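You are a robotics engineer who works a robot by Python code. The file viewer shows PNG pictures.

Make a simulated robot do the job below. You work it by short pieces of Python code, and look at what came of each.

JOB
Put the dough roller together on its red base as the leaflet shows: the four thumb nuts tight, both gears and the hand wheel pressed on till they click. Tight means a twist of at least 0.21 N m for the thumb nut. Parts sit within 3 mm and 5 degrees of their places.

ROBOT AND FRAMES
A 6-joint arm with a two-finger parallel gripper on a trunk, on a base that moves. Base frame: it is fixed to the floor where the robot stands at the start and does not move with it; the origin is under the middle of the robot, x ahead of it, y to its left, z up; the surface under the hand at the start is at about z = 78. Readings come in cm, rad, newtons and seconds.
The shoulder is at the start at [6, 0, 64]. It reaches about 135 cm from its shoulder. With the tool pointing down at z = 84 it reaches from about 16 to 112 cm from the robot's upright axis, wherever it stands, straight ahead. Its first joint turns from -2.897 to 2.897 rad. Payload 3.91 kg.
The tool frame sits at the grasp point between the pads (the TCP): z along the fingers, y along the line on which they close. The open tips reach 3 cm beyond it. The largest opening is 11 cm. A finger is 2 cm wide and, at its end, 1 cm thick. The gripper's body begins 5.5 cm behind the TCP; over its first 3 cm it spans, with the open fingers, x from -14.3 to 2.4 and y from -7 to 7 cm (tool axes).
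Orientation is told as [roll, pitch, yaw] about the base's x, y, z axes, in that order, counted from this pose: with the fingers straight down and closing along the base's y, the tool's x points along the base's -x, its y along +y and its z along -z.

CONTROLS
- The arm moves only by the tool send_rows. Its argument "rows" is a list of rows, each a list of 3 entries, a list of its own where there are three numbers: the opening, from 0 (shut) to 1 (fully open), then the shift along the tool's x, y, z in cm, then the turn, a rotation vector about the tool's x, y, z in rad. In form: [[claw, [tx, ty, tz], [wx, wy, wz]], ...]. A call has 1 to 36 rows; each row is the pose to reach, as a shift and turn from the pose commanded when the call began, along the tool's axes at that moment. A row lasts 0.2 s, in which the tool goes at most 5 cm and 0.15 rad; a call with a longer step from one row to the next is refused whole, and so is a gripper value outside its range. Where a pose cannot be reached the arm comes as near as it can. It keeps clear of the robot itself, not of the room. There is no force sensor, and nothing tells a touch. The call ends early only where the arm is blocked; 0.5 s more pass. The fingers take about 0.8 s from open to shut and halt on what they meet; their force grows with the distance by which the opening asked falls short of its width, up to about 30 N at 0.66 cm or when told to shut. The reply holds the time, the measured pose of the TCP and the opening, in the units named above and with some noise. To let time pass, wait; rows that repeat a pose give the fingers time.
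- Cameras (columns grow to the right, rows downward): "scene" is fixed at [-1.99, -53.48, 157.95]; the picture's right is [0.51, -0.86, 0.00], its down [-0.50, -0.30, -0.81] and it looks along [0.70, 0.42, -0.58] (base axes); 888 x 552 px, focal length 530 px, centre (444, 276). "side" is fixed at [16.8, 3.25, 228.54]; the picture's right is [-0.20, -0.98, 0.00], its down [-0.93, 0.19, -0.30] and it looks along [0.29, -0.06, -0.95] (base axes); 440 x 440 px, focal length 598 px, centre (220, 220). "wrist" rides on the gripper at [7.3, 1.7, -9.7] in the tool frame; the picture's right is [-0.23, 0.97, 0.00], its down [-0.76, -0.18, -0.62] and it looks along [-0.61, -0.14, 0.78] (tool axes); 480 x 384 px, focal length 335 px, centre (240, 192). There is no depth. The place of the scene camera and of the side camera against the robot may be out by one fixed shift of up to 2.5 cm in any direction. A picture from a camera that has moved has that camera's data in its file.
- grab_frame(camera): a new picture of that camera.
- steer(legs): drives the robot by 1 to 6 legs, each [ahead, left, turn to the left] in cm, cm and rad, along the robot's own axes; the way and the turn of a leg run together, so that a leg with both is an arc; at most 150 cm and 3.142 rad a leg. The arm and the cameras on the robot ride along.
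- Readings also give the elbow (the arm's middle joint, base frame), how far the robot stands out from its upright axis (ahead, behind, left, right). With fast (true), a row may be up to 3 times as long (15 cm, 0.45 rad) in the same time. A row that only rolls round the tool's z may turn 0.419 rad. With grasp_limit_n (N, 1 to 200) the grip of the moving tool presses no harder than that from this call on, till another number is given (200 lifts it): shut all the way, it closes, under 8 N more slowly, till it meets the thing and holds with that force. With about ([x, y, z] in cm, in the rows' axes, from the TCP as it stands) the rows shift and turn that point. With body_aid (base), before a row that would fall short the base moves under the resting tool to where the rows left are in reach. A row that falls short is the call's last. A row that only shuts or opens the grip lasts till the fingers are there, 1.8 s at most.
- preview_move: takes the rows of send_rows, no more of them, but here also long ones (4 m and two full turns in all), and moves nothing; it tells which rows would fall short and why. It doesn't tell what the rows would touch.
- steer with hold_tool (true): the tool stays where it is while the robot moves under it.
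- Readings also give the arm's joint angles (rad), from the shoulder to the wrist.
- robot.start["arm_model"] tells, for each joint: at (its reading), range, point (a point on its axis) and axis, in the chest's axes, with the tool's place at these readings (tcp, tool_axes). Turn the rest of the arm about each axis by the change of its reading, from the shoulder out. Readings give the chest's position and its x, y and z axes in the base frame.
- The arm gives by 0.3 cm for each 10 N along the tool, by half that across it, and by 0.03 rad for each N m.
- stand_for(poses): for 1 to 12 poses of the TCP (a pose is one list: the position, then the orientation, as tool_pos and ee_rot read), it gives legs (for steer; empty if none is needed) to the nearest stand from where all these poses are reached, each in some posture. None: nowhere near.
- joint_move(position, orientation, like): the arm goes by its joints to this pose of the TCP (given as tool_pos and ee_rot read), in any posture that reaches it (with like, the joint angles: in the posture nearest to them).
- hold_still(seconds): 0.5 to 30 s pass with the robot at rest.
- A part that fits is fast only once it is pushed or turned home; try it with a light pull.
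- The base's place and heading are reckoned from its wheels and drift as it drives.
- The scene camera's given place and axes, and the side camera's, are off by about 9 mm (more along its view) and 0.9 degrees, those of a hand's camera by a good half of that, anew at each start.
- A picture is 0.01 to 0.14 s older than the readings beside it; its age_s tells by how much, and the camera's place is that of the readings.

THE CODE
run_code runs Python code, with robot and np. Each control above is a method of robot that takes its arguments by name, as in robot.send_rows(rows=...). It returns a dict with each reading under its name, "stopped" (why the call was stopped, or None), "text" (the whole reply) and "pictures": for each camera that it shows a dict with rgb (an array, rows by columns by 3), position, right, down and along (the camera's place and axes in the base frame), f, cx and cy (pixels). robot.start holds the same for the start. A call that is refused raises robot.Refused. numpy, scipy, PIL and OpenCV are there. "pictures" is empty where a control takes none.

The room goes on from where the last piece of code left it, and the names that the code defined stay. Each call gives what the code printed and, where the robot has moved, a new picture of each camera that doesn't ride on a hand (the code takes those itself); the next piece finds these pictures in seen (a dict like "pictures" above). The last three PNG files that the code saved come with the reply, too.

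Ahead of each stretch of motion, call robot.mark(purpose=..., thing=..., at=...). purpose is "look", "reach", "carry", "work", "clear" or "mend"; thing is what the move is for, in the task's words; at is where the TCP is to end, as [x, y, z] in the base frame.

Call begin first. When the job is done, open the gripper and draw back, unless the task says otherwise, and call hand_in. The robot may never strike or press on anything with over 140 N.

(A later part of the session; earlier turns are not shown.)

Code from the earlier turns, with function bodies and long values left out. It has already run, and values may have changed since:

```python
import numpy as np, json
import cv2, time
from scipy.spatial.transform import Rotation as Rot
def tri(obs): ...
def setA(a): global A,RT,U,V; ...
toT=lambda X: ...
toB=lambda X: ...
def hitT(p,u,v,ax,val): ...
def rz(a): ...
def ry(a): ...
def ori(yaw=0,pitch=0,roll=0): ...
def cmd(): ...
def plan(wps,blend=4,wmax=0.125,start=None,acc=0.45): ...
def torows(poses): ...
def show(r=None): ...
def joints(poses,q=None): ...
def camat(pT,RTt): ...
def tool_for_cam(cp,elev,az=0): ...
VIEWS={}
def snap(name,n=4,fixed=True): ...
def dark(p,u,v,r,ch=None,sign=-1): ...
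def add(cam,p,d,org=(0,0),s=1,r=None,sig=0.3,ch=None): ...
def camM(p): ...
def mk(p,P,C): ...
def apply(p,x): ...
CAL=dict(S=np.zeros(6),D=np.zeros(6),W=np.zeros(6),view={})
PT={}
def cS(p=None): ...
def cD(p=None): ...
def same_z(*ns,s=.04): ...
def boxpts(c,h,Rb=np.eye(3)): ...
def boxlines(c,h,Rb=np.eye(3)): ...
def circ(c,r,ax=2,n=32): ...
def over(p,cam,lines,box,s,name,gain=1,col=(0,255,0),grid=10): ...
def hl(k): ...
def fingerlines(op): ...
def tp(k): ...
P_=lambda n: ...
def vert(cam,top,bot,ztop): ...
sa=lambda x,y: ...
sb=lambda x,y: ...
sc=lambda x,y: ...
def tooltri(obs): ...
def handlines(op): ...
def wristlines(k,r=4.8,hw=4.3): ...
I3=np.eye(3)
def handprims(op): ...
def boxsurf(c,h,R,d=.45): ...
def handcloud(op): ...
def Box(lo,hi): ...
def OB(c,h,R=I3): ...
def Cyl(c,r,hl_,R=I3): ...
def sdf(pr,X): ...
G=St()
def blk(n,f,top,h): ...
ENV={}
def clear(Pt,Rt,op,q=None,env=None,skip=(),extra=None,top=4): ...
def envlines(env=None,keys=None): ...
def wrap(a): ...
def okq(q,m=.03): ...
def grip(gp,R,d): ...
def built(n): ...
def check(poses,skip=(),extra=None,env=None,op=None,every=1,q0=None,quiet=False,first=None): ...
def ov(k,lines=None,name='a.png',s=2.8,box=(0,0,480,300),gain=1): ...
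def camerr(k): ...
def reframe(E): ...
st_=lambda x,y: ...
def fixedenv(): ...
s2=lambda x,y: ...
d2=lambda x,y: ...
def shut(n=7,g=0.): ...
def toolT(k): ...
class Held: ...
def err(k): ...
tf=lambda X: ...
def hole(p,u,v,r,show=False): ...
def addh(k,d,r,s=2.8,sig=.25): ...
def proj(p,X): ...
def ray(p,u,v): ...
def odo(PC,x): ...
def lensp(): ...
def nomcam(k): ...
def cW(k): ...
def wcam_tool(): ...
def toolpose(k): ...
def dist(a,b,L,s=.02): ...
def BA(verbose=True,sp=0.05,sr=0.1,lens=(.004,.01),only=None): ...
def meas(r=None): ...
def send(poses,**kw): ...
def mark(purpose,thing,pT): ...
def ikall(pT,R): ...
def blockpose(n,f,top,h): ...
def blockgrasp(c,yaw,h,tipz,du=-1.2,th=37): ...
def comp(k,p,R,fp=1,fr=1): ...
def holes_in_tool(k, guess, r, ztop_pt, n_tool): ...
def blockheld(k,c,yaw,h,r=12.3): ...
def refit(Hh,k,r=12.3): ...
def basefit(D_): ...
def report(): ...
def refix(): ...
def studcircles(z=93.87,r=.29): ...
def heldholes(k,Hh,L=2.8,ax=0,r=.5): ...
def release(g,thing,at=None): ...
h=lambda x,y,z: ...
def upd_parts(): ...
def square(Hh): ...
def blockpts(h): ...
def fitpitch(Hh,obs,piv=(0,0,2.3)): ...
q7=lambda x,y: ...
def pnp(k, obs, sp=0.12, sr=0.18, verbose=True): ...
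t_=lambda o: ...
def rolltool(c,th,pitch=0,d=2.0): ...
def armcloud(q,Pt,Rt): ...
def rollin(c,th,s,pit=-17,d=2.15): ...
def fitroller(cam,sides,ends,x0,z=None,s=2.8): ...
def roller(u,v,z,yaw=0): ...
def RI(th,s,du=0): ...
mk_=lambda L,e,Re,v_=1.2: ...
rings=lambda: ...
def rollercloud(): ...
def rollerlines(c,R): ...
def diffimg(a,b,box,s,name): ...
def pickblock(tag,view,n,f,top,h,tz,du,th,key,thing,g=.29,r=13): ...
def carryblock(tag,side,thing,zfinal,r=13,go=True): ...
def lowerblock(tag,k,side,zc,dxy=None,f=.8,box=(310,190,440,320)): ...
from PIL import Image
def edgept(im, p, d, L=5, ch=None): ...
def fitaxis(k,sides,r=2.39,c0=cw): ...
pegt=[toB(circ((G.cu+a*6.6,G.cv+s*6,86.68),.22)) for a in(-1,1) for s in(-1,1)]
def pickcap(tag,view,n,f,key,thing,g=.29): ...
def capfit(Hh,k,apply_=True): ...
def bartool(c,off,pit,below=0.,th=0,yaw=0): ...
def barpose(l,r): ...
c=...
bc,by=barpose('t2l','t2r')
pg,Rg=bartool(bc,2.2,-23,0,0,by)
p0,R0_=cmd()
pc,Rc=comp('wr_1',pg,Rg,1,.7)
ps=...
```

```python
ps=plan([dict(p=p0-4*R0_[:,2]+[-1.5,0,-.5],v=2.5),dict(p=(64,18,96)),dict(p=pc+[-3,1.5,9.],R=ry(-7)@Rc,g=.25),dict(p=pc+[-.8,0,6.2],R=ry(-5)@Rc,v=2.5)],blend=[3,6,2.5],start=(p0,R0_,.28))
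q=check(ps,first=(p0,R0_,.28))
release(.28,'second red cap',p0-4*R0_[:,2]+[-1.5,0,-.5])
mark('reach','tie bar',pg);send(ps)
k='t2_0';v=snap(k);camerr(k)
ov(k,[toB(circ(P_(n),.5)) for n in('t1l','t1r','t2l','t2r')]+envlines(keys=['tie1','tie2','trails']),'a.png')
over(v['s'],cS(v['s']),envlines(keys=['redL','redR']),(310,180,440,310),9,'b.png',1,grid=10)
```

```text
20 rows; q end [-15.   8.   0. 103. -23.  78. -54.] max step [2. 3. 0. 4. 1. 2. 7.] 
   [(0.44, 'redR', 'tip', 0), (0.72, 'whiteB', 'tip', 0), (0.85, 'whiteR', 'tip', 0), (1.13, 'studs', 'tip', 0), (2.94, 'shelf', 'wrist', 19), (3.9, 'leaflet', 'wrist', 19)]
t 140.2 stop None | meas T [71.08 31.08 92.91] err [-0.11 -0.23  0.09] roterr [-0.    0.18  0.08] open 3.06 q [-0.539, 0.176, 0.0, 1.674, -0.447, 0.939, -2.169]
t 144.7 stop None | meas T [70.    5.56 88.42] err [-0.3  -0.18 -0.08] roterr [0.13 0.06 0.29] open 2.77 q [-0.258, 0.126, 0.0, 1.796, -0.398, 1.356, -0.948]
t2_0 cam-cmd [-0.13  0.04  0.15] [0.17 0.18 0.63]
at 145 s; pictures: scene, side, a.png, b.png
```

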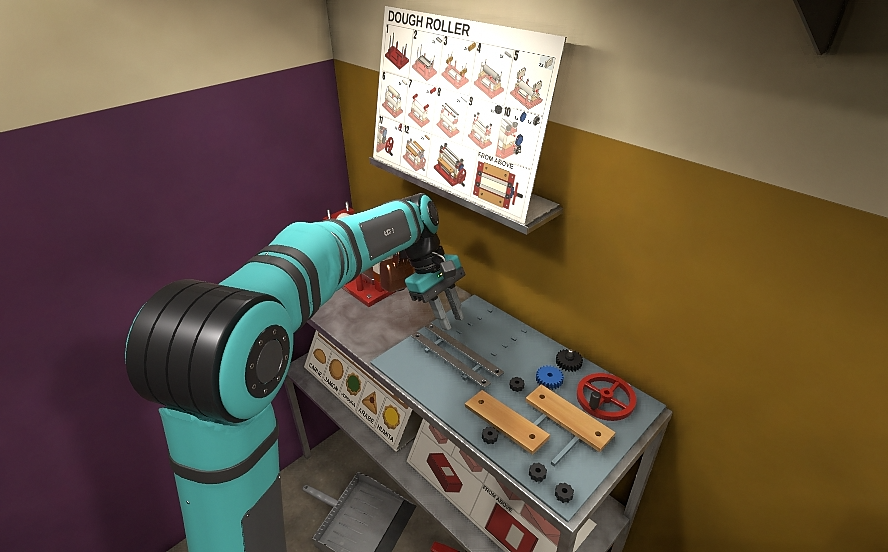

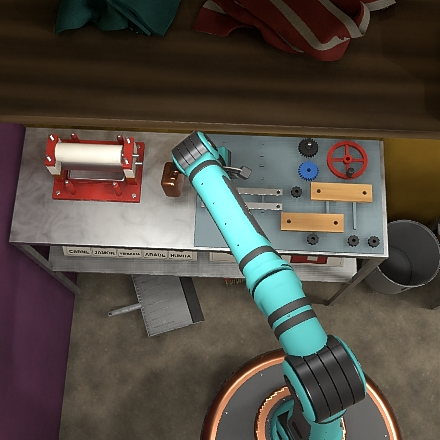

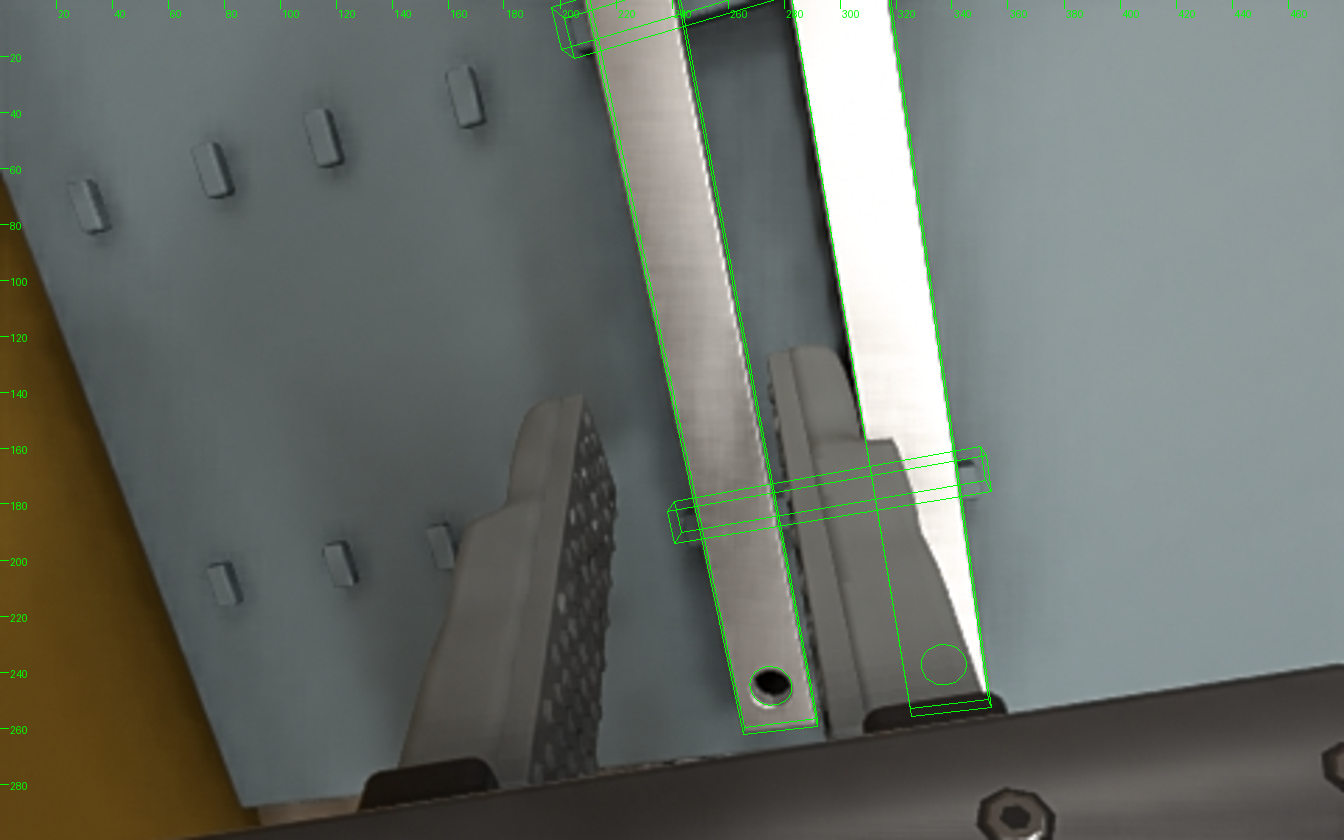

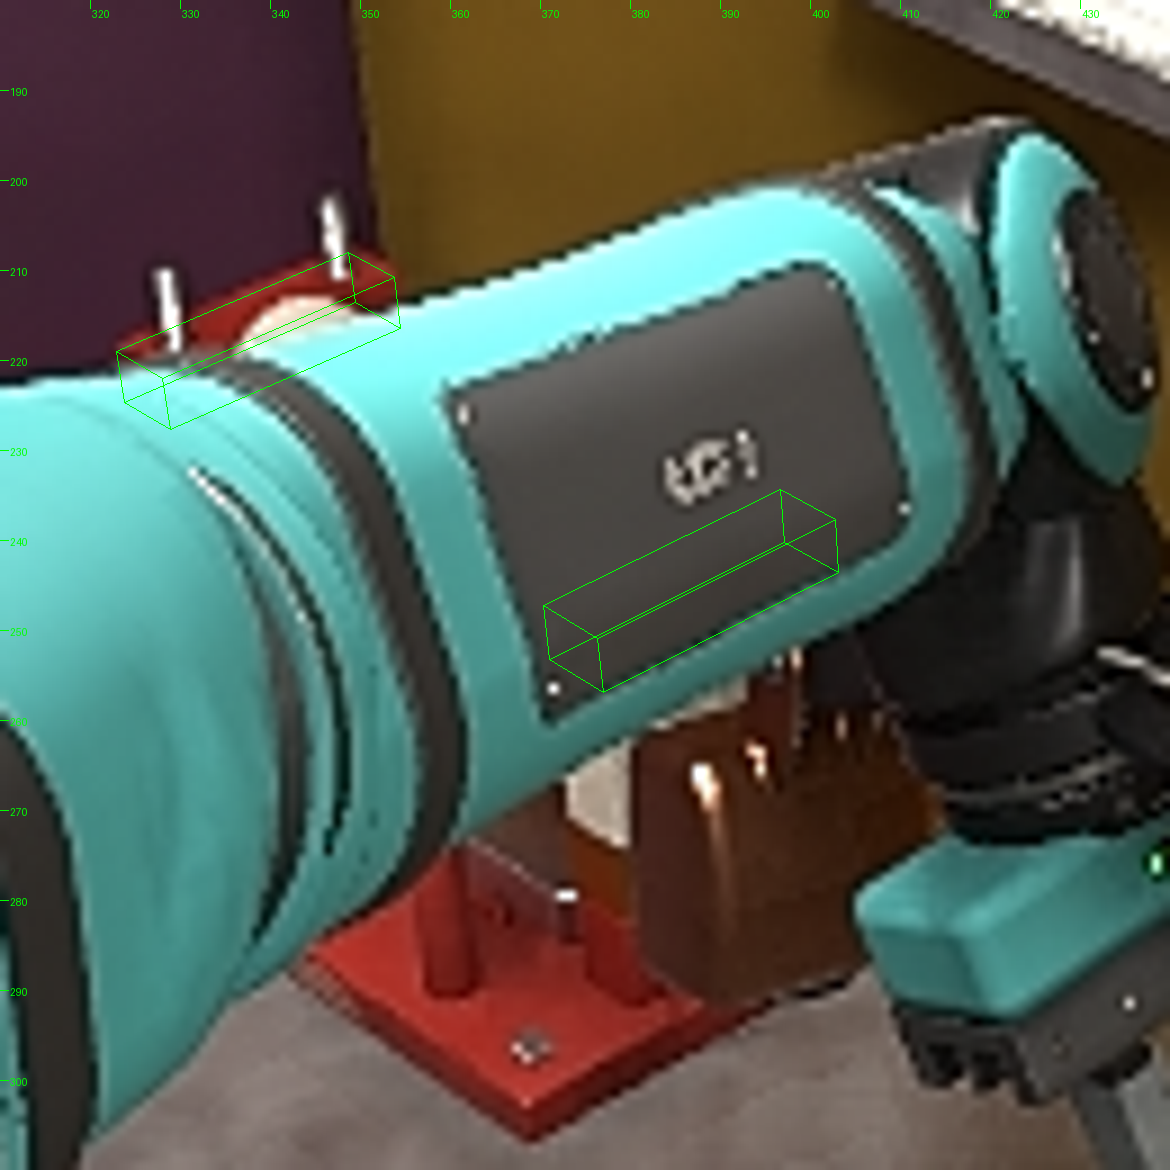

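```python
pc,Rc=comp('t2_0',pg,Rg,1,.7);pc=pc+[.05,0,0]
ps=plan([dict(p=pc+[0,0,2.4],R=Rc),dict(p=pc,v=1.3)],blend=1.2);check(ps);send(ps)
k='t2_1';v=snap(k,6,fixed=False);camerr(k);print((toolT(k)[0]-pg).round(2),(meas()[0]-pg).round(2))
ov(k,envlines(keys=['tie1','tie2','trails']),'a.png',gain=1.2)
```

```text
5 rows; q end [-14.  12.   0. 105. -21.  76. -55.] max step [0. 1. 0. 1. 1. 1. 1.] 
   [(0.31, 'tie2', 'tip', 3), (0.44, 'mat', 'tip', 4), (0.84, 'tie1', 'tip', 4), (1.12, 'table', 'tip', 4), (1.49, 'trails', 'tip', 4), (2.34, 'shelf', 'wrist', 1), (3.67, 'leaflet', 'wrist', 1)]
t 146.2 stop None | meas T [70.75  5.49 82.47] err [-0.29 -0.28  0.2 ] roterr [-0.03  0.18  0.31] open 2.77 q [-0.241, 0.192, 0.0, 1.831, -0.368, 1.328, -0.967]
t2_1 cam-cmd [-0.19 -0.16  0.1 ] [-0.07  0.37  0.6 ]
[-0.01 -0.2  -0.05] [-0.1  -0.32  0.05]
at 146 s; pictures: scene, side, a.png
```

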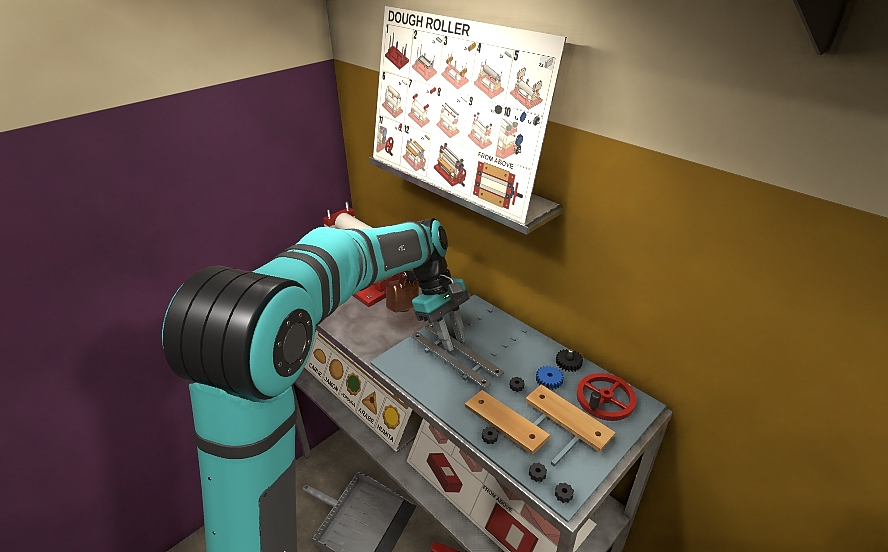

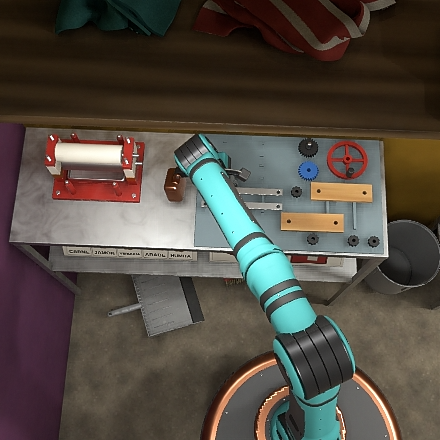

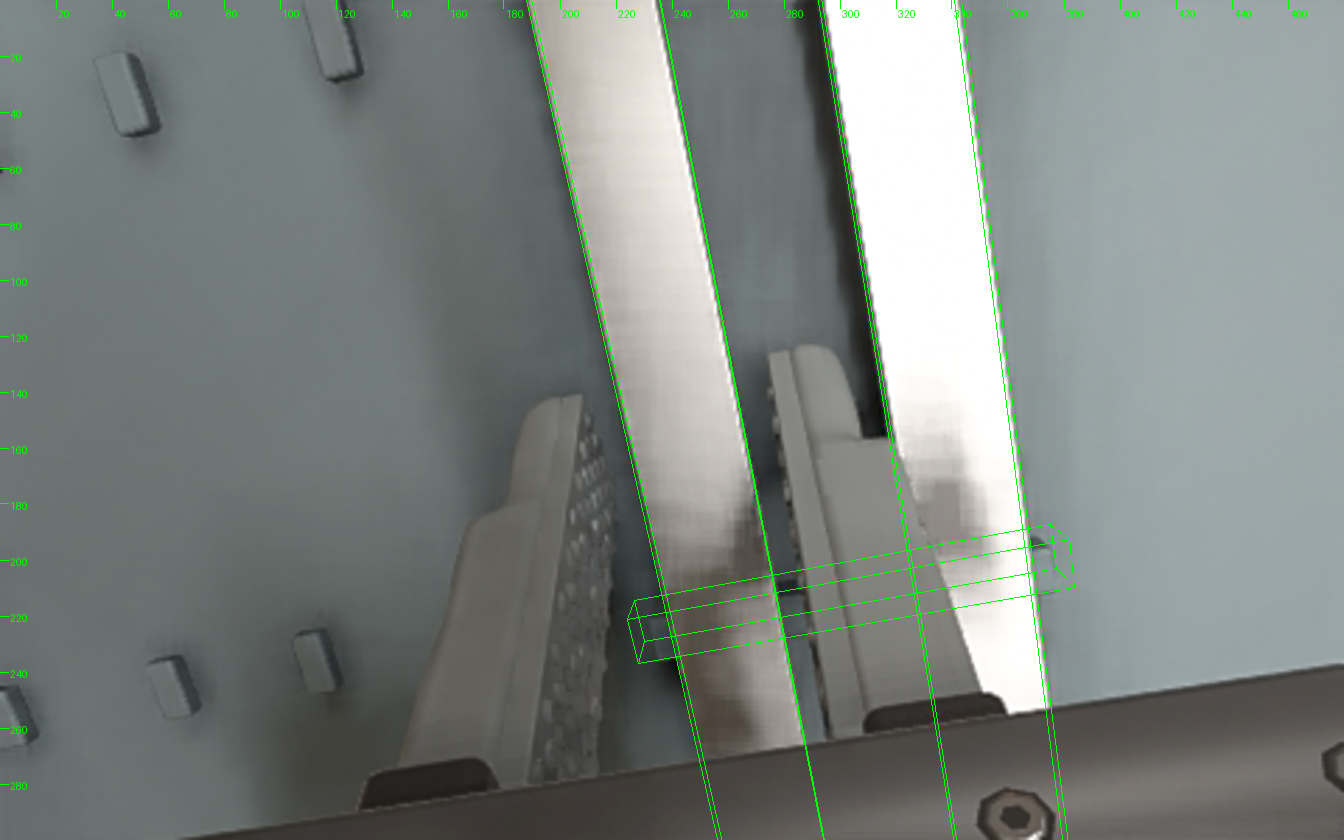

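```python
shut(7.5);k='t2_2';v=snap(k,6);camerr(k)
def ortho(k,pT,half,res=.02,cam=None,im=None):
    cam=cam or cW(k);im=VIEWS[k]['w']['rgb'] if im is None else im
    a=np.arange(-half[0],half[0]+1e-6,res);b=np.arange(-half[1],half[1]+1e-6,res);U,V=np.meshgrid(a,b,indexing='ij')
    X=np.stack([pT[0]+U,pT[1]+V,pT[2]+0*U],-1).reshape(-1,3);uv=proj(cam,X@RT.T).reshape(*U.shape,2)
    return cv2.remap(im.astype(np.float32),(uv[...,0]-.5).astype(np.float32),(uv[...,1]-.5).astype(np.float32),cv2.INTER_CUBIC)
def track(k0,k1,pT,half=(.6,.9),srch=.4,res=.02):
    A=ortho(k0,pT,half,res).mean(2);B=ortho(k1,pT,(half[0]+srch,half[1]+srch),res).mean(2)
    M=cv2.matchTemplate(B,A,cv2.TM_CCOEFF_NORMED);i,j=np.unravel_index(M.argmax(),M.shape);d=np.array([i*res-srch,j*res-srch,0])
    return proj(cW(k1),toB(pT+d)),d[:2],M.max()
print(np.allclose(toB(np.array([1.,2,3])),RT@np.array([1.,2,3])))
ch0={'c1':(322,137),'c2':(464,96),'c3':(339,562),'c4':(442,545)}
# chock top height from the two views
print([toT(tri([(cW('t2_0'),a/2.8,b/2.8),(cW('t2_1'),c/2.8,d/2.8)])[0]).round(2) for (a,b),(c,d) in(((322,137),(122,91)),((339,562),(171,686)),((442,545),(315,660)))])
print([toT(tri([(cW('t2_0'),a/2.8,b/2.8),(cW('wr_0'),c/2.8,d/2.8)])[0]).round(2) for (a,b),(c,d) in(((211,169),(569,238)),((86,205),(481,263)),((222,583),(638,553)))])
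ov(k,envlines(keys=['tie1','tie2']),'a.png',gain=1.2)
```

```text
t 147.4 stop None | meas T [70.75  5.51 82.35] err [-0.28 -0.26  0.08] roterr [-0.26  0.39  0.28] open 1.75 q [-0.241, 0.192, 0.0, 1.831, -0.368, 1.33, -0.969]
t2_2 cam-cmd [-0.29 -0.07  0.13] [-0.18  0.41  0.71]
True
[array([78.58, -2.53, 78.94]), array([82.17,  7.58, 78.1 ]), array([79.19,  7.66, 77.88])]
[array([82.53, -2.86, 77.49]), array([86.13, -2.83, 77.69]), array([69.45,  2.61, 97.75])]
at 147 s; pictures: scene, side, a.png
```

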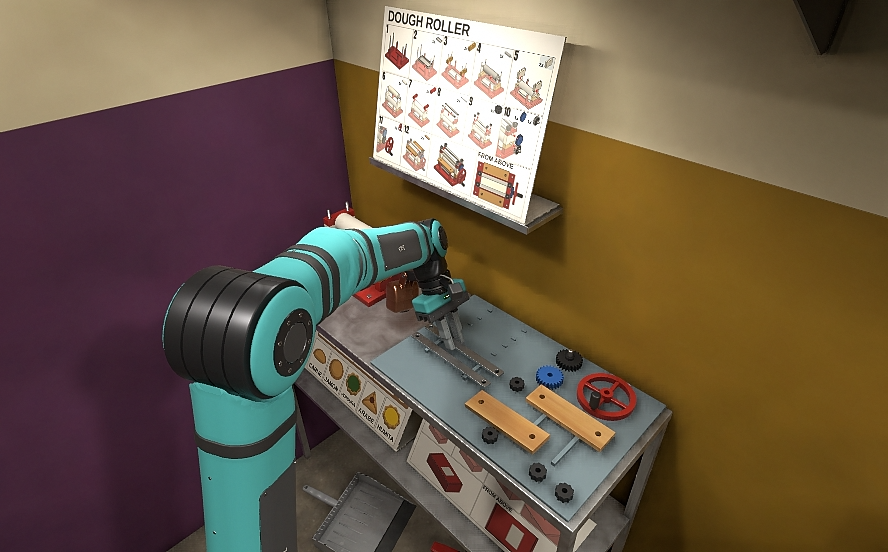

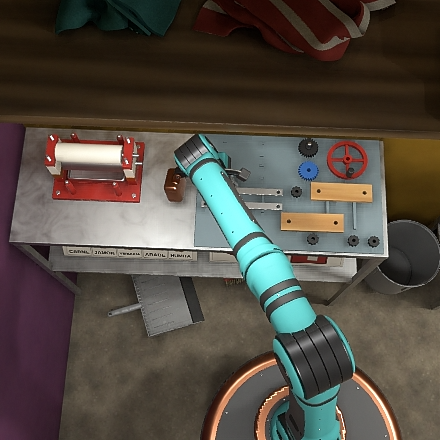

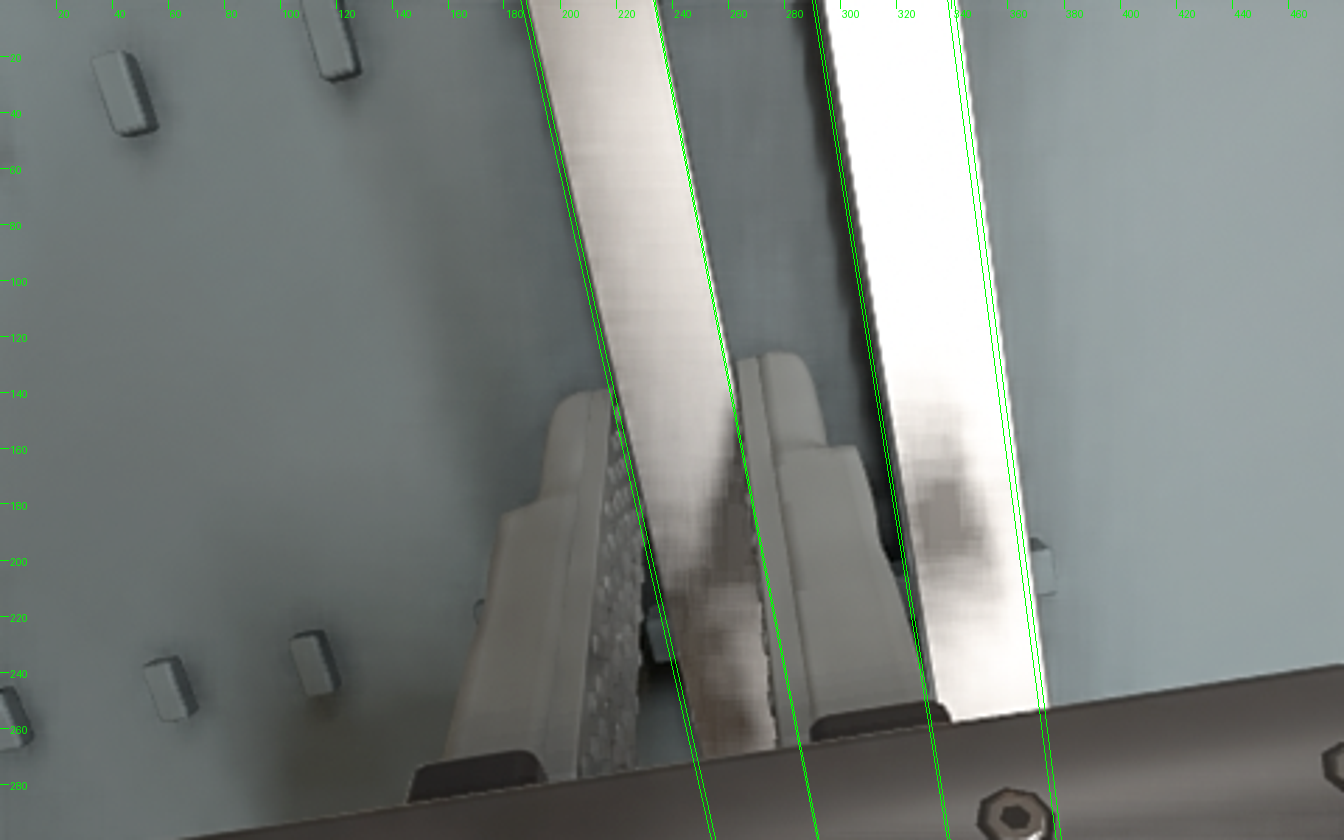

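```python
addh('t2_0',dict(t2l=(771,686)),7.3);BA(sp=.09,sr=.13,verbose=False);camerr('t2_0')
zc=79.05
CH_={n:hitT(cW('t2_0'),a/2.8,b/2.8,2,zc) for n,(a,b) in ch0.items()};print({n:p.round(2) for n,p in CH_.items()})
for kk in('t2_1','t2_2'):
    CAL['view'].pop(kk,None);obs={}
    for n,p in CH_.items():
        if n=='c2': p=p+[0,.45,0]
        uv,d,s=track('t2_0',kk,p,(.45,.8) if n!='c2' else (.45,.4));print(kk,n,d.round(2),round(s,2));obs[tuple(p)]=tuple(uv)
    pnp(kk,obs,sp=.09,sr=.13);camerr(kk)
bc,by=barpose('t2l','t2r');print(bc,by)
def baredges(k,c,yaw,ss=(-3.2,-2,-1,0.,.6)):
    # both long edges of the top face, in table coordinates
    cam=cW(k);im=VIEWS[k]['w']['rgb'];out=[]
    for sg in(-1,1):
        for s in ss:
            p=proj(cam,toB(c+rz(yaw)@[sg*.9,s,.2]));e=edgept(im,p,(1,-.2),4);out.append((sg,*(rz(-yaw)@(hitT(cam,*e,2,c[2]+.2)-c))[:2]))
    return np.array(out)
print(baredges('t2_2',bc,by,(-3,-2,-1,0,1)).round(2).T);print(baredges('t2_0',bc,by,(-4,-2,0,2,4,6,8,10)).round(2).T)
```

```text
t2l [-0.23  1.41  7.29  0.1 ]; 
t2_0 cam-cmd [-0.16 -0.03  0.12] [0.12 0.19 0.63]
{'c1': array([78.53, -2.55, 79.05]), 'c2': array([74.99, -2.54, 79.05]), 'c3': array([81.51,  7.28, 79.05]), 'c4': array([78.55,  7.31, 79.05])}
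t2_1 c1 [-0.08  0.04] 0.96
t2_1 c2 [-0.06  0.06] 0.94
t2_1 c3 [-0.08 -0.04] 0.94
t2_1 c4 [-0.08 -0.02] 0.72
pnp [-0.02  0.01 -0.09  0.01 -0.01 -0.06] res [ 0.   0.1 -0.2 -0.4  0.3  0.3 -0.2  0.1]
t2_1 cam-cmd [-0.18 -0.19  0.19] [-0.09  0.35  0.64]
t2_2 c1 [-0.08  0.12] 0.96
t2_2 c2 [-0.08  0.12] 0.94
t2_2 c3 [-0.1  0.1] 0.93
t2_2 c4 [-0.1   0.12] 0.75
pnp [-0.08 -0.07 -0.03  0.03 -0.06  0.03] res [ 0.1  0.  -0.  -0.1 -0.   0.1 -0.3 -0.2]
t2_2 cam-cmd [-0.22 -0.18  0.15] [-0.22  0.37  0.65]
[70.82176738  2.4379031  79.86562551] -0.4551063646327043
[[-1.   -1.   -1.   -1.   -1.    1.    1.    1.    1.    1.  ]
 [-0.87 -0.88 -0.88 -0.89 -0.9   0.87  0.86  0.85  0.84  0.84]
 [-3.   -2.   -1.   -0.    1.   -3.   -2.   -1.    0.    1.  ]]
[[-1.   -1.   -1.   -1.   -1.   -1.   -1.   -1.    1.    1.    1.    1.    1.    1.    1.    1.  ]
 [-0.83 -0.85 -0.86 -0.88 -0.9  -0.92 -0.91 -0.91  0.91  0.89  0.88  0.87  0.85  0.86  0.84  0.81]
 [-4.   -2.   -0.    2.    4.    6.    8.   10.   -4.   -2.    0.    2.    4.    6.    8.    9.99]]
at 147 s; pictures: none, as the robot has not moved
```

```python
def barheld(k,bc,by):
    Hh=Held(k,bc,rz(by),boxsurf((0,0,0),np.array([.9,10.7,.2]),I3,.3));Hh.h=.4
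    print('in tool',Hh.c.round(2),Hh.R[:,1].round(4),Hh.R[:,0].round(4))
    ax=Hh.R[:,1].copy();ax[1]=0;ax/=np.linalg.norm(ax);ex=Hh.R[:,0]-ax*(Hh.R[:,0]@ax);ex/=np.linalg.norm(ex);Hh.R=np.stack([ex,ax,np.cross(ex,ax)],1);Hh.c[1]=0;return Hh
H=barheld('t2_2',bc,by);ENV.pop('tie2',None)
e=np.array([-.42,.1,.05]);Re=Rot.from_rotvec(np.radians([-.15,.35,.4])).as_matrix()
pf,Rf=H.tool((G.cu+2.8,G.cv,94.6),rz(-.1));pc,Rc=pf-e,Re.T@Rf;p0,R0_=cmd()
ps=plan([dict(p=p0+[0,0,2.2],v=2),dict(p=p0+[-5,1,12.5],R=ry(-4)@R0_),dict(p=(66,26,pc[2]+1.6)),dict(p=pc+[-7,0,1.6],R=Rc),dict(p=pc+[-1.2,0,1.1],v=3),dict(p=pc,v=1.2)],blend=[1.5,5,8,4,1.])
check(ps,extra=H.cloud,op=1.75);print(pf,pc)
```

```text
in tool [ 1.88 -0.03  3.6 ] [-0.9182 -0.0038 -0.3962] [ 0.0052 -1.     -0.0024]
17 rows; q end [-32.  42.   0.  42. -17. 112. -49.] max step [3. 5. 0. 8. 1. 4. 2.] 
   [(0.36, 'studs', 'held', 16), (0.7, 'trails', 'held', 0), (1.32, 'mat', 'tip', 0), (1.39, 'tie1', 'tip', 0), (1.45, 'shelf', 'cam', 16), (1.56, 'lwall', 'copper', 14), (2.0, 'table', 'tip', 0), (2.06, 'whiteB', 'tip', 16), (2.07, 'leaflet', 'cam', 16)]
[78.41629436 43.97154132 97.15677921] [78.83629436 43.87154132 97.10677921]
at 147 s; pictures: none, as the robot has not moved
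```

```python
mark('carry','tie bar',H.tool((G.cu+2.8,G.cv,92.5))[0])
send([(p0,R0_,0.)]+ps,grasp_limit_n=200)
def barlines(k,Hh):
    c,R=Hh.world(k);return [toB(circ(c+R[:,1]*s*9.5+R[:,2]*.2,.5,R[:,2])) for s in(-1,1)]+[toB(np.array([c+R@[a*.9,b*10.7,.2] for a,b in((1,1),(1,-1),(-1,-1),(-1,1),(1,1))]))]
k='t2_3';v=snap(k,6);camerr(k);c_,R_=H.world(k);print((c_-[G.cu+2.8,G.cv,0]).round(2),np.degrees(Rot.from_matrix(R_).as_rotvec()).round(2))
ov(k,studcircles()+pegt+barlines(k,H),'a.png',box=(0,0,480,320))
over(v['s'],cS(v['s']),barlines(k,H),(320,170,430,270),11,'b.png',1.1,grid=10)
over(v['d'],cD(v['d']),barlines(k,H)+studcircles(),(85,120,150,175),18,'c.png',1,grid=10)
```

```text
t 151.5 stop None | meas T [78.55 43.58 97.11] err [-0.29 -0.29  0.  ] roterr [-0.01  0.32 -0.2 ] open 1.75 q [-0.564, 0.705, 0.0, 0.759, -0.298, 1.958, -0.845]
t2_3 cam-cmd [-0.34 -0.07 -0.05] [0.04 0.37 0.04]
[ 0.06 -0.16 94.49] [ 0.19  0.02 -0.46]
at 152 s; pictures: scene, side, a.png, b.png, c.png
```

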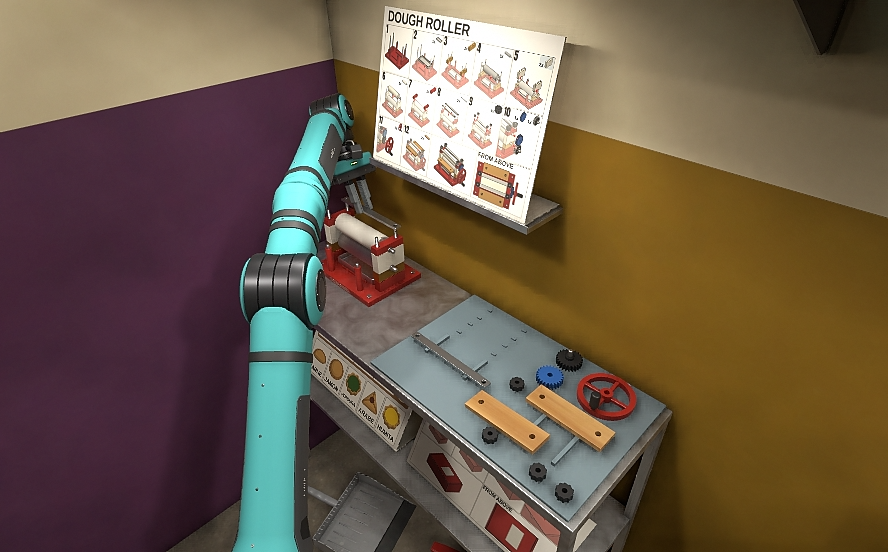

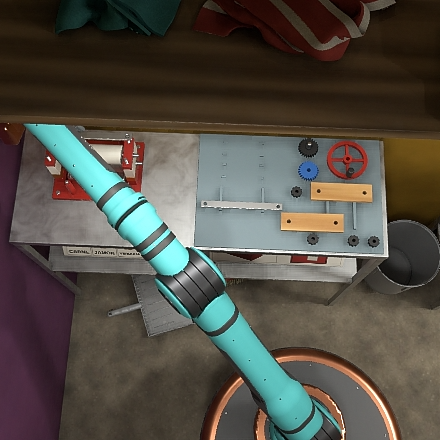

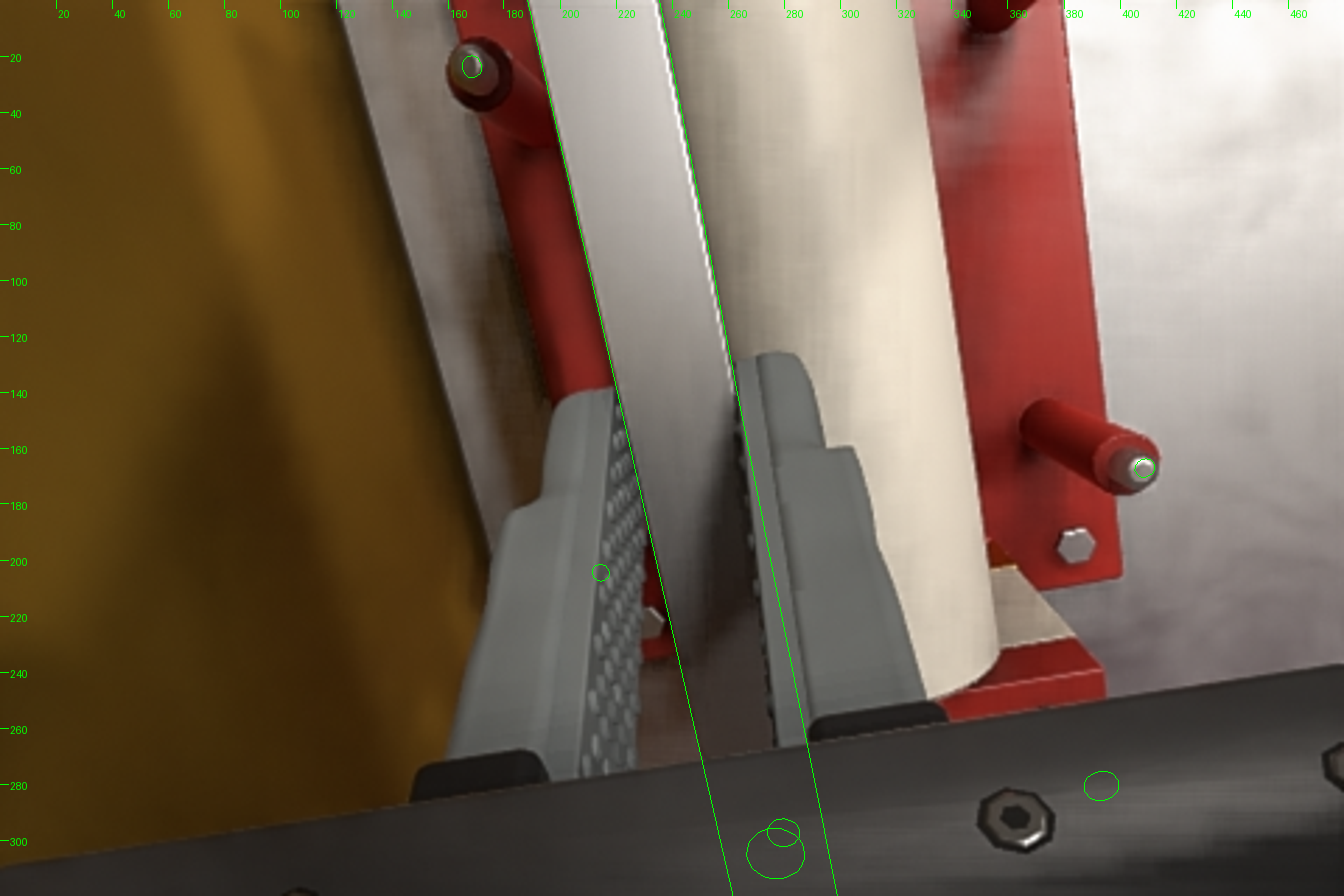

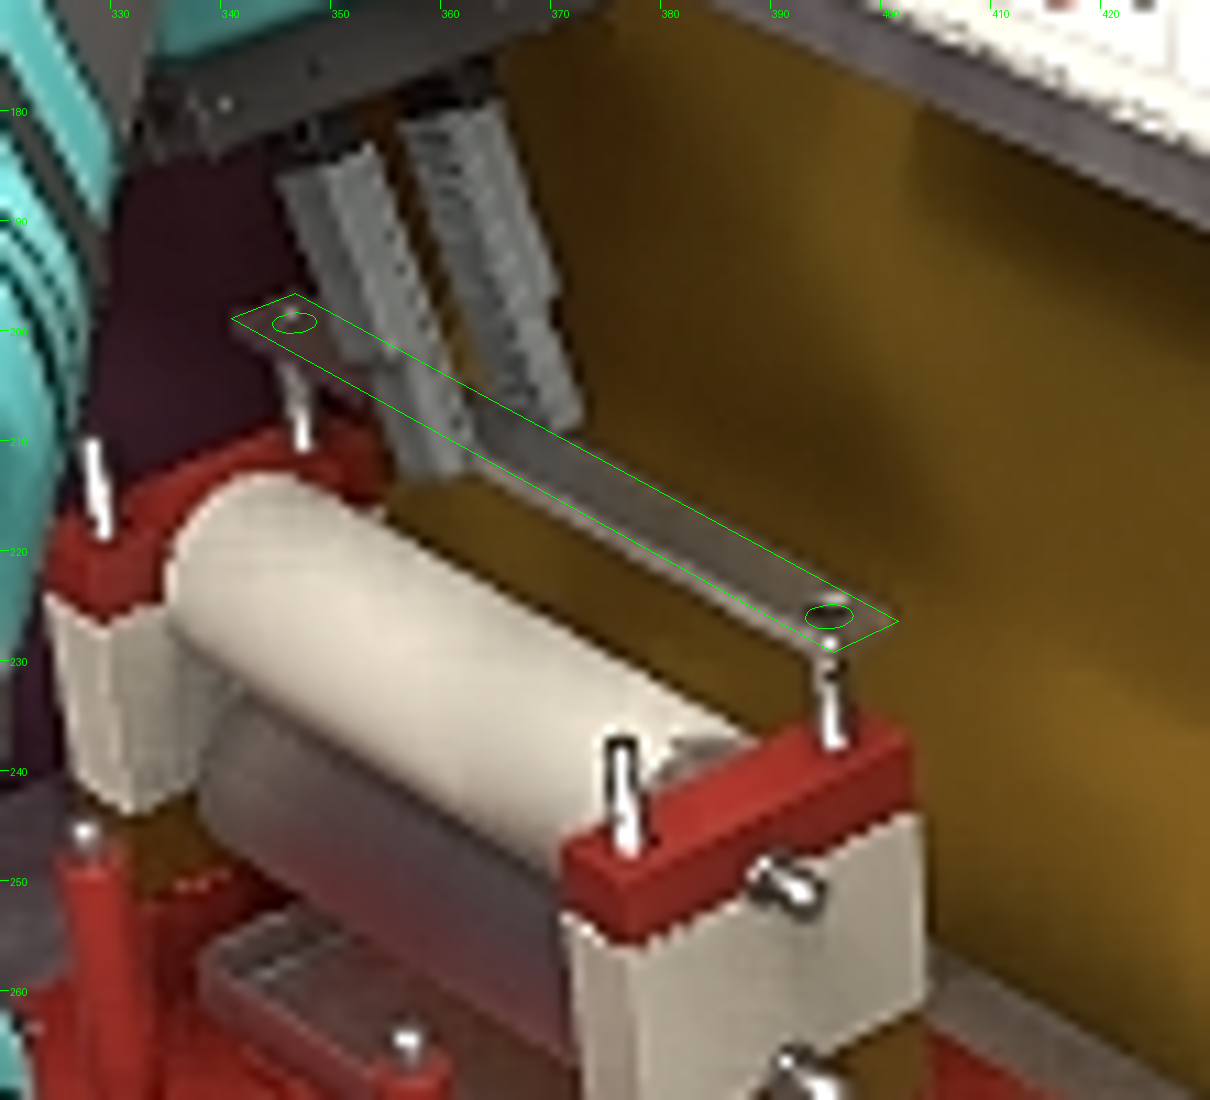

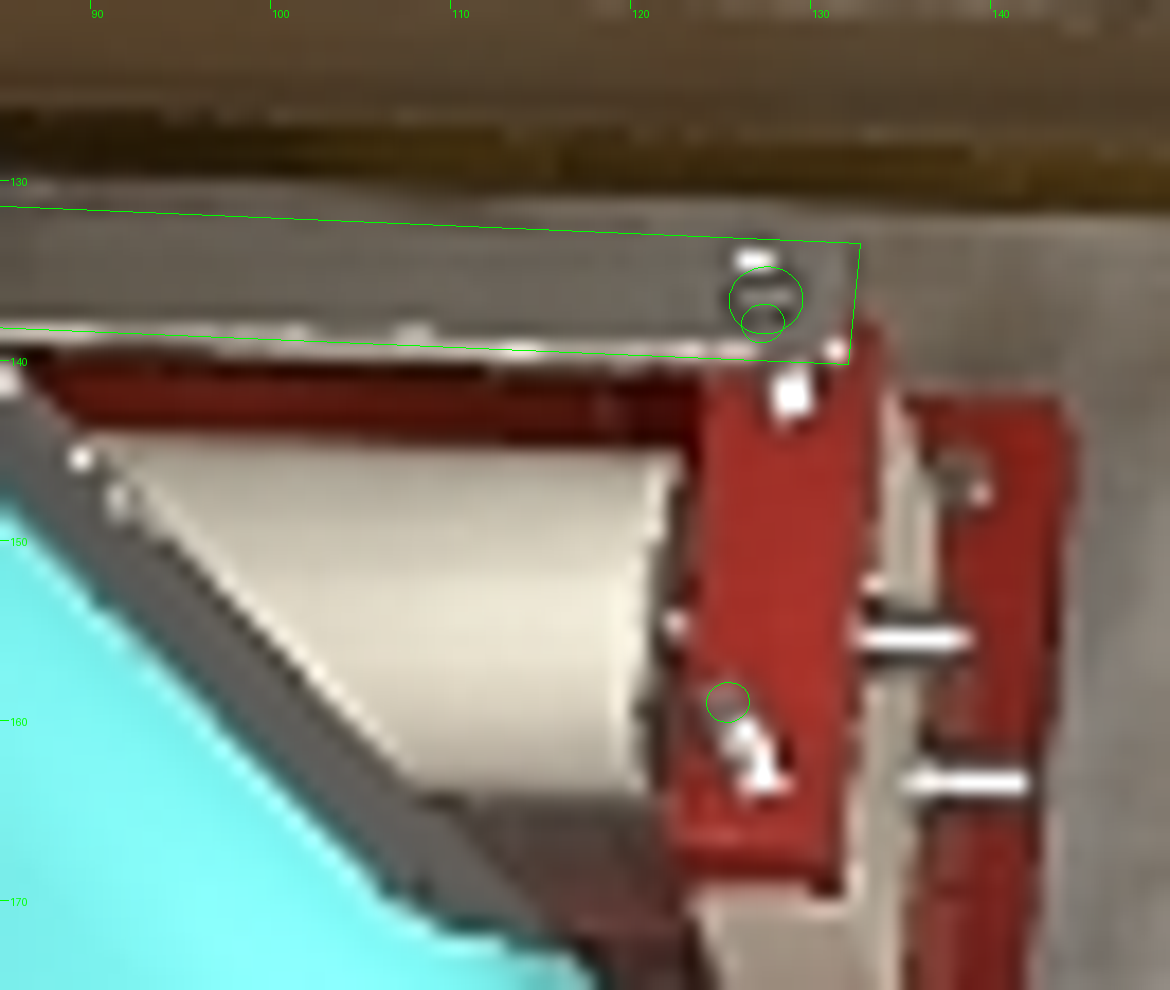

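```python
def zooms(k,pts,lines,name='a.png',w=18,s=14,gain=1.3):
    ims=[]
    for p in pts:
        u,v_=proj(cW(k),toB(np.array(p)));box=(int(u)-w,int(v_)-w,int(u)+w,int(v_)+w);print(np.round(p,2),np.round([u,v_],2),box[:2])
        ims.append(over(VIEWS[k]['w'],cW(k),lines,box,s,'tmp.png',gain,grid=5))
    n=len(ims);cols=min(n,3);W_=ims[0].size[0];out=Image.new('RGB',(W_*cols,W_*((n+cols-1)//cols)))
    for i,m in enumerate(ims): out.paste(m,(W_*(i%cols),W_*(i//cols)))
    out.save(name)
    import os;os.remove('tmp.png')
peg=lambda a,s,z=86.68:(G.cu+a*6.6,G.cv+s*6,z)
scr=lambda a,s:(G.cu+a*7,G.cv+s*10,79.6)
pegl=[toB(circ(peg(a,s),.22)) for a in(-1,1) for s in(-1,1)]+[toB(circ(peg(a,s,86.0),.7)) for a in(-1,1) for s in(-1,1)]+[toB(circ(scr(a,s),.5)) for a in(-1,1) for s in(-1,1)]
zooms('t2_3',[peg(1,-1),peg(-1,1),scr(-1,1),scr(1,1)],pegl)
print({n:P_(n).round(2) for n in PT if n[0] in 'pPsS' or 'peg' in n})
```

```text
[82.2  34.82 86.68] [168.54  23.89] (150, 5)
[69.   46.82 86.68] [408.87 167.2 ] (390, 149)
[68.6  50.82 79.6 ] [386.06 194.24] (368, 176)
[82.6  50.82 79.6 ] [232.65 222.34] (214, 204)
{'pFL': array([82.21, 46.79, 86.65]), 'pFR': array([82.2 , 34.79, 86.68]), 'pNL': array([69.01, 46.82, 86.67]), 'pNR': array([68.99, 34.83, 86.68]), 'sFL': array([82.62, 50.8 , 79.6 ]), 'sFR': array([82.57, 30.8 , 79.59]), 'sNL': array([68.63, 50.83, 79.59]), 'sNR': array([68.57, 30.83, 79.6 ]), 'shB': array([ 77.19,  -6.56, 108.72]), 'shT': array([ 77.03,  -6.51, 110.4 ]), 'stFL': array([78.42, 50.3 , 93.8 ]), 'stFR': array([78.38, 31.31, 93.81]), 'stNL': array([72.82, 50.31, 93.79]), 'stNR': array([72.78, 31.32, 93.81])}
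at 152 s; pictures: a.png
```

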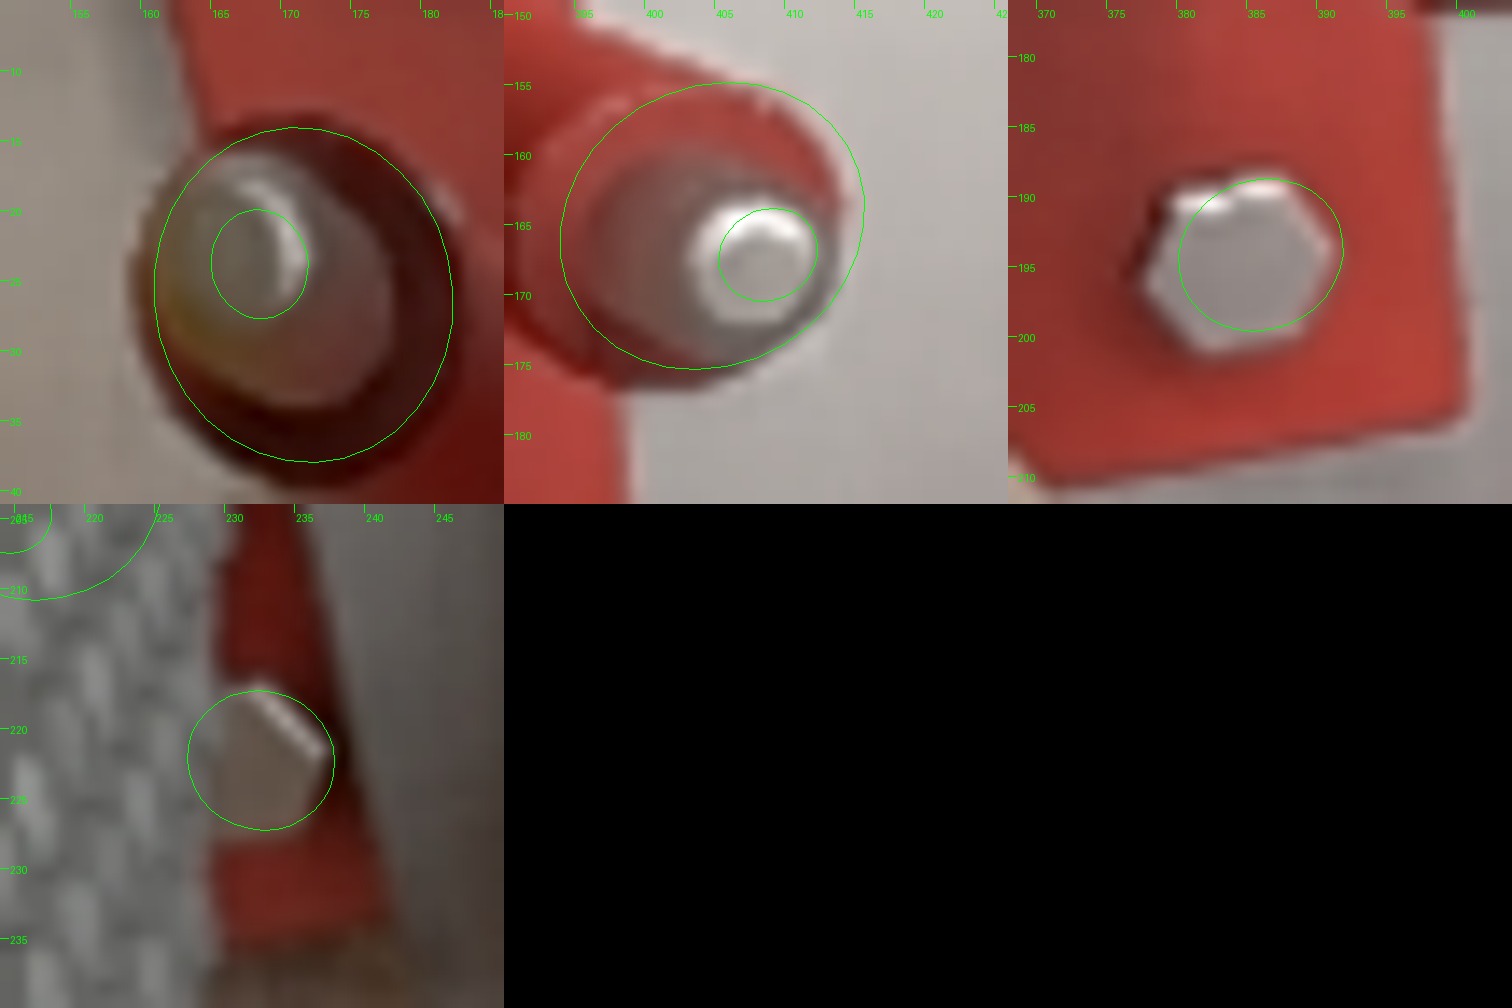

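```python
pnp('t2_3',{'pFR':(167.3,22.8),'pNL':(407.8,167.8),'sNL':(384.6,194.7),'sFL':(231.0,222.3)},sp=.1,sr=.2);camerr('t2_3')
def barerr(k,Hh,su):
    c,R=Hh.world(k);L=c+R[:,1]*9.5-P_('st'+('F' if su>0 else 'N')+'L');Rr=c-R[:,1]*9.5-P_('st'+('F' if su>0 else 'N')+'R')
    print('left hole - stud',L.round(2),'right hole - stud',Rr.round(2));return L,Rr
L,Rr=barerr('t2_3',H,1)
c_,R_=H.world('t2_3');print(baredges('t2_3',c_,np.degrees(np.arctan2(-R_[0,1],R_[1,1])),(-3,-2,-1,0,1)).round(2).T)
```

```text
pnp [ 0.03 -0.01  0.04 -0.    0.12 -0.09] res [-0.   0.1 -0.2 -0.2  0.1  0.   0.3 -0. ]
t2_3 cam-cmd [-0.4  -0.05 -0.1 ] [0.06 0.46 0.15]
left hole - stud [ 0.04 -0.13  0.67] right hole - stud [-0.03 -0.13  0.59]
[[-1.   -1.   -1.   -1.   -1.    1.    1.    1.    1.    1.  ]
 [-0.87 -0.87 -0.86 -0.86 -0.87  0.89  0.89  0.88  0.88  0.88]
 [-3.   -2.   -1.   -0.    1.   -3.   -2.   -1.    0.    1.  ]]
at 152 s; pictures: none, as the robot has not moved
```

```python
p0,R0_=cmd();Rn=rz(.15)@R0_
ps=[(p0+[0,.17,0],Rn,0.)]+plan([dict(p=p0+[0,.17,-1.1],v=.5),dict(p=p0+[0,.17,-2.15],v=.7)],blend=.01,start=(p0+[0,.17,0],Rn,0.));check(ps,op=1.75);send(ps)
k='t2_5';v=snap(k,6);camerr(k);barerr(k,H,1)
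ov(k,studcircles()+pegt+barlines(k,H),'a.png',box=(0,0,480,320))
over(v['s'],cS(v['s']),[],(320,170,430,270),11,'b.png',1.2,grid=10)
over(v['d'],cD(v['d']),barlines(k,H)+studcircles(),(85,120,150,175),18,'c.png',1,grid=10)
```

```text
6 rows; q end [-32.  41.   0.  45. -17. 110. -48.] max step [0. 2. 0. 2. 0. 1. 0.] 
   [(0.1, 'whiteB', 'tip', 5), (1.39, 'lwall', 'copper', 0), (1.43, 'shelf', 'cam', 3), (2.23, 'leaflet', 'cam', 0), (3.24, 'wall', 'body', 0)]
t 153.1 stop None | meas T [78.64 43.93 95.29] err [-0.2  -0.11  0.33] roterr [-0.01  0.48  0.21] open 1.72 q [-0.565, 0.702, 0.0, 0.799, -0.295, 1.922, -0.84]
t2_5 cam-cmd [-0.39  0.05  0.38] [0.04 0.45 0.44]
left hole - stud [-0.    0.14 -0.99] right hole - stud [ 0.07  0.13 -1.07]
at 153 s; pictures: scene, side, a.png, b.png, c.png
```

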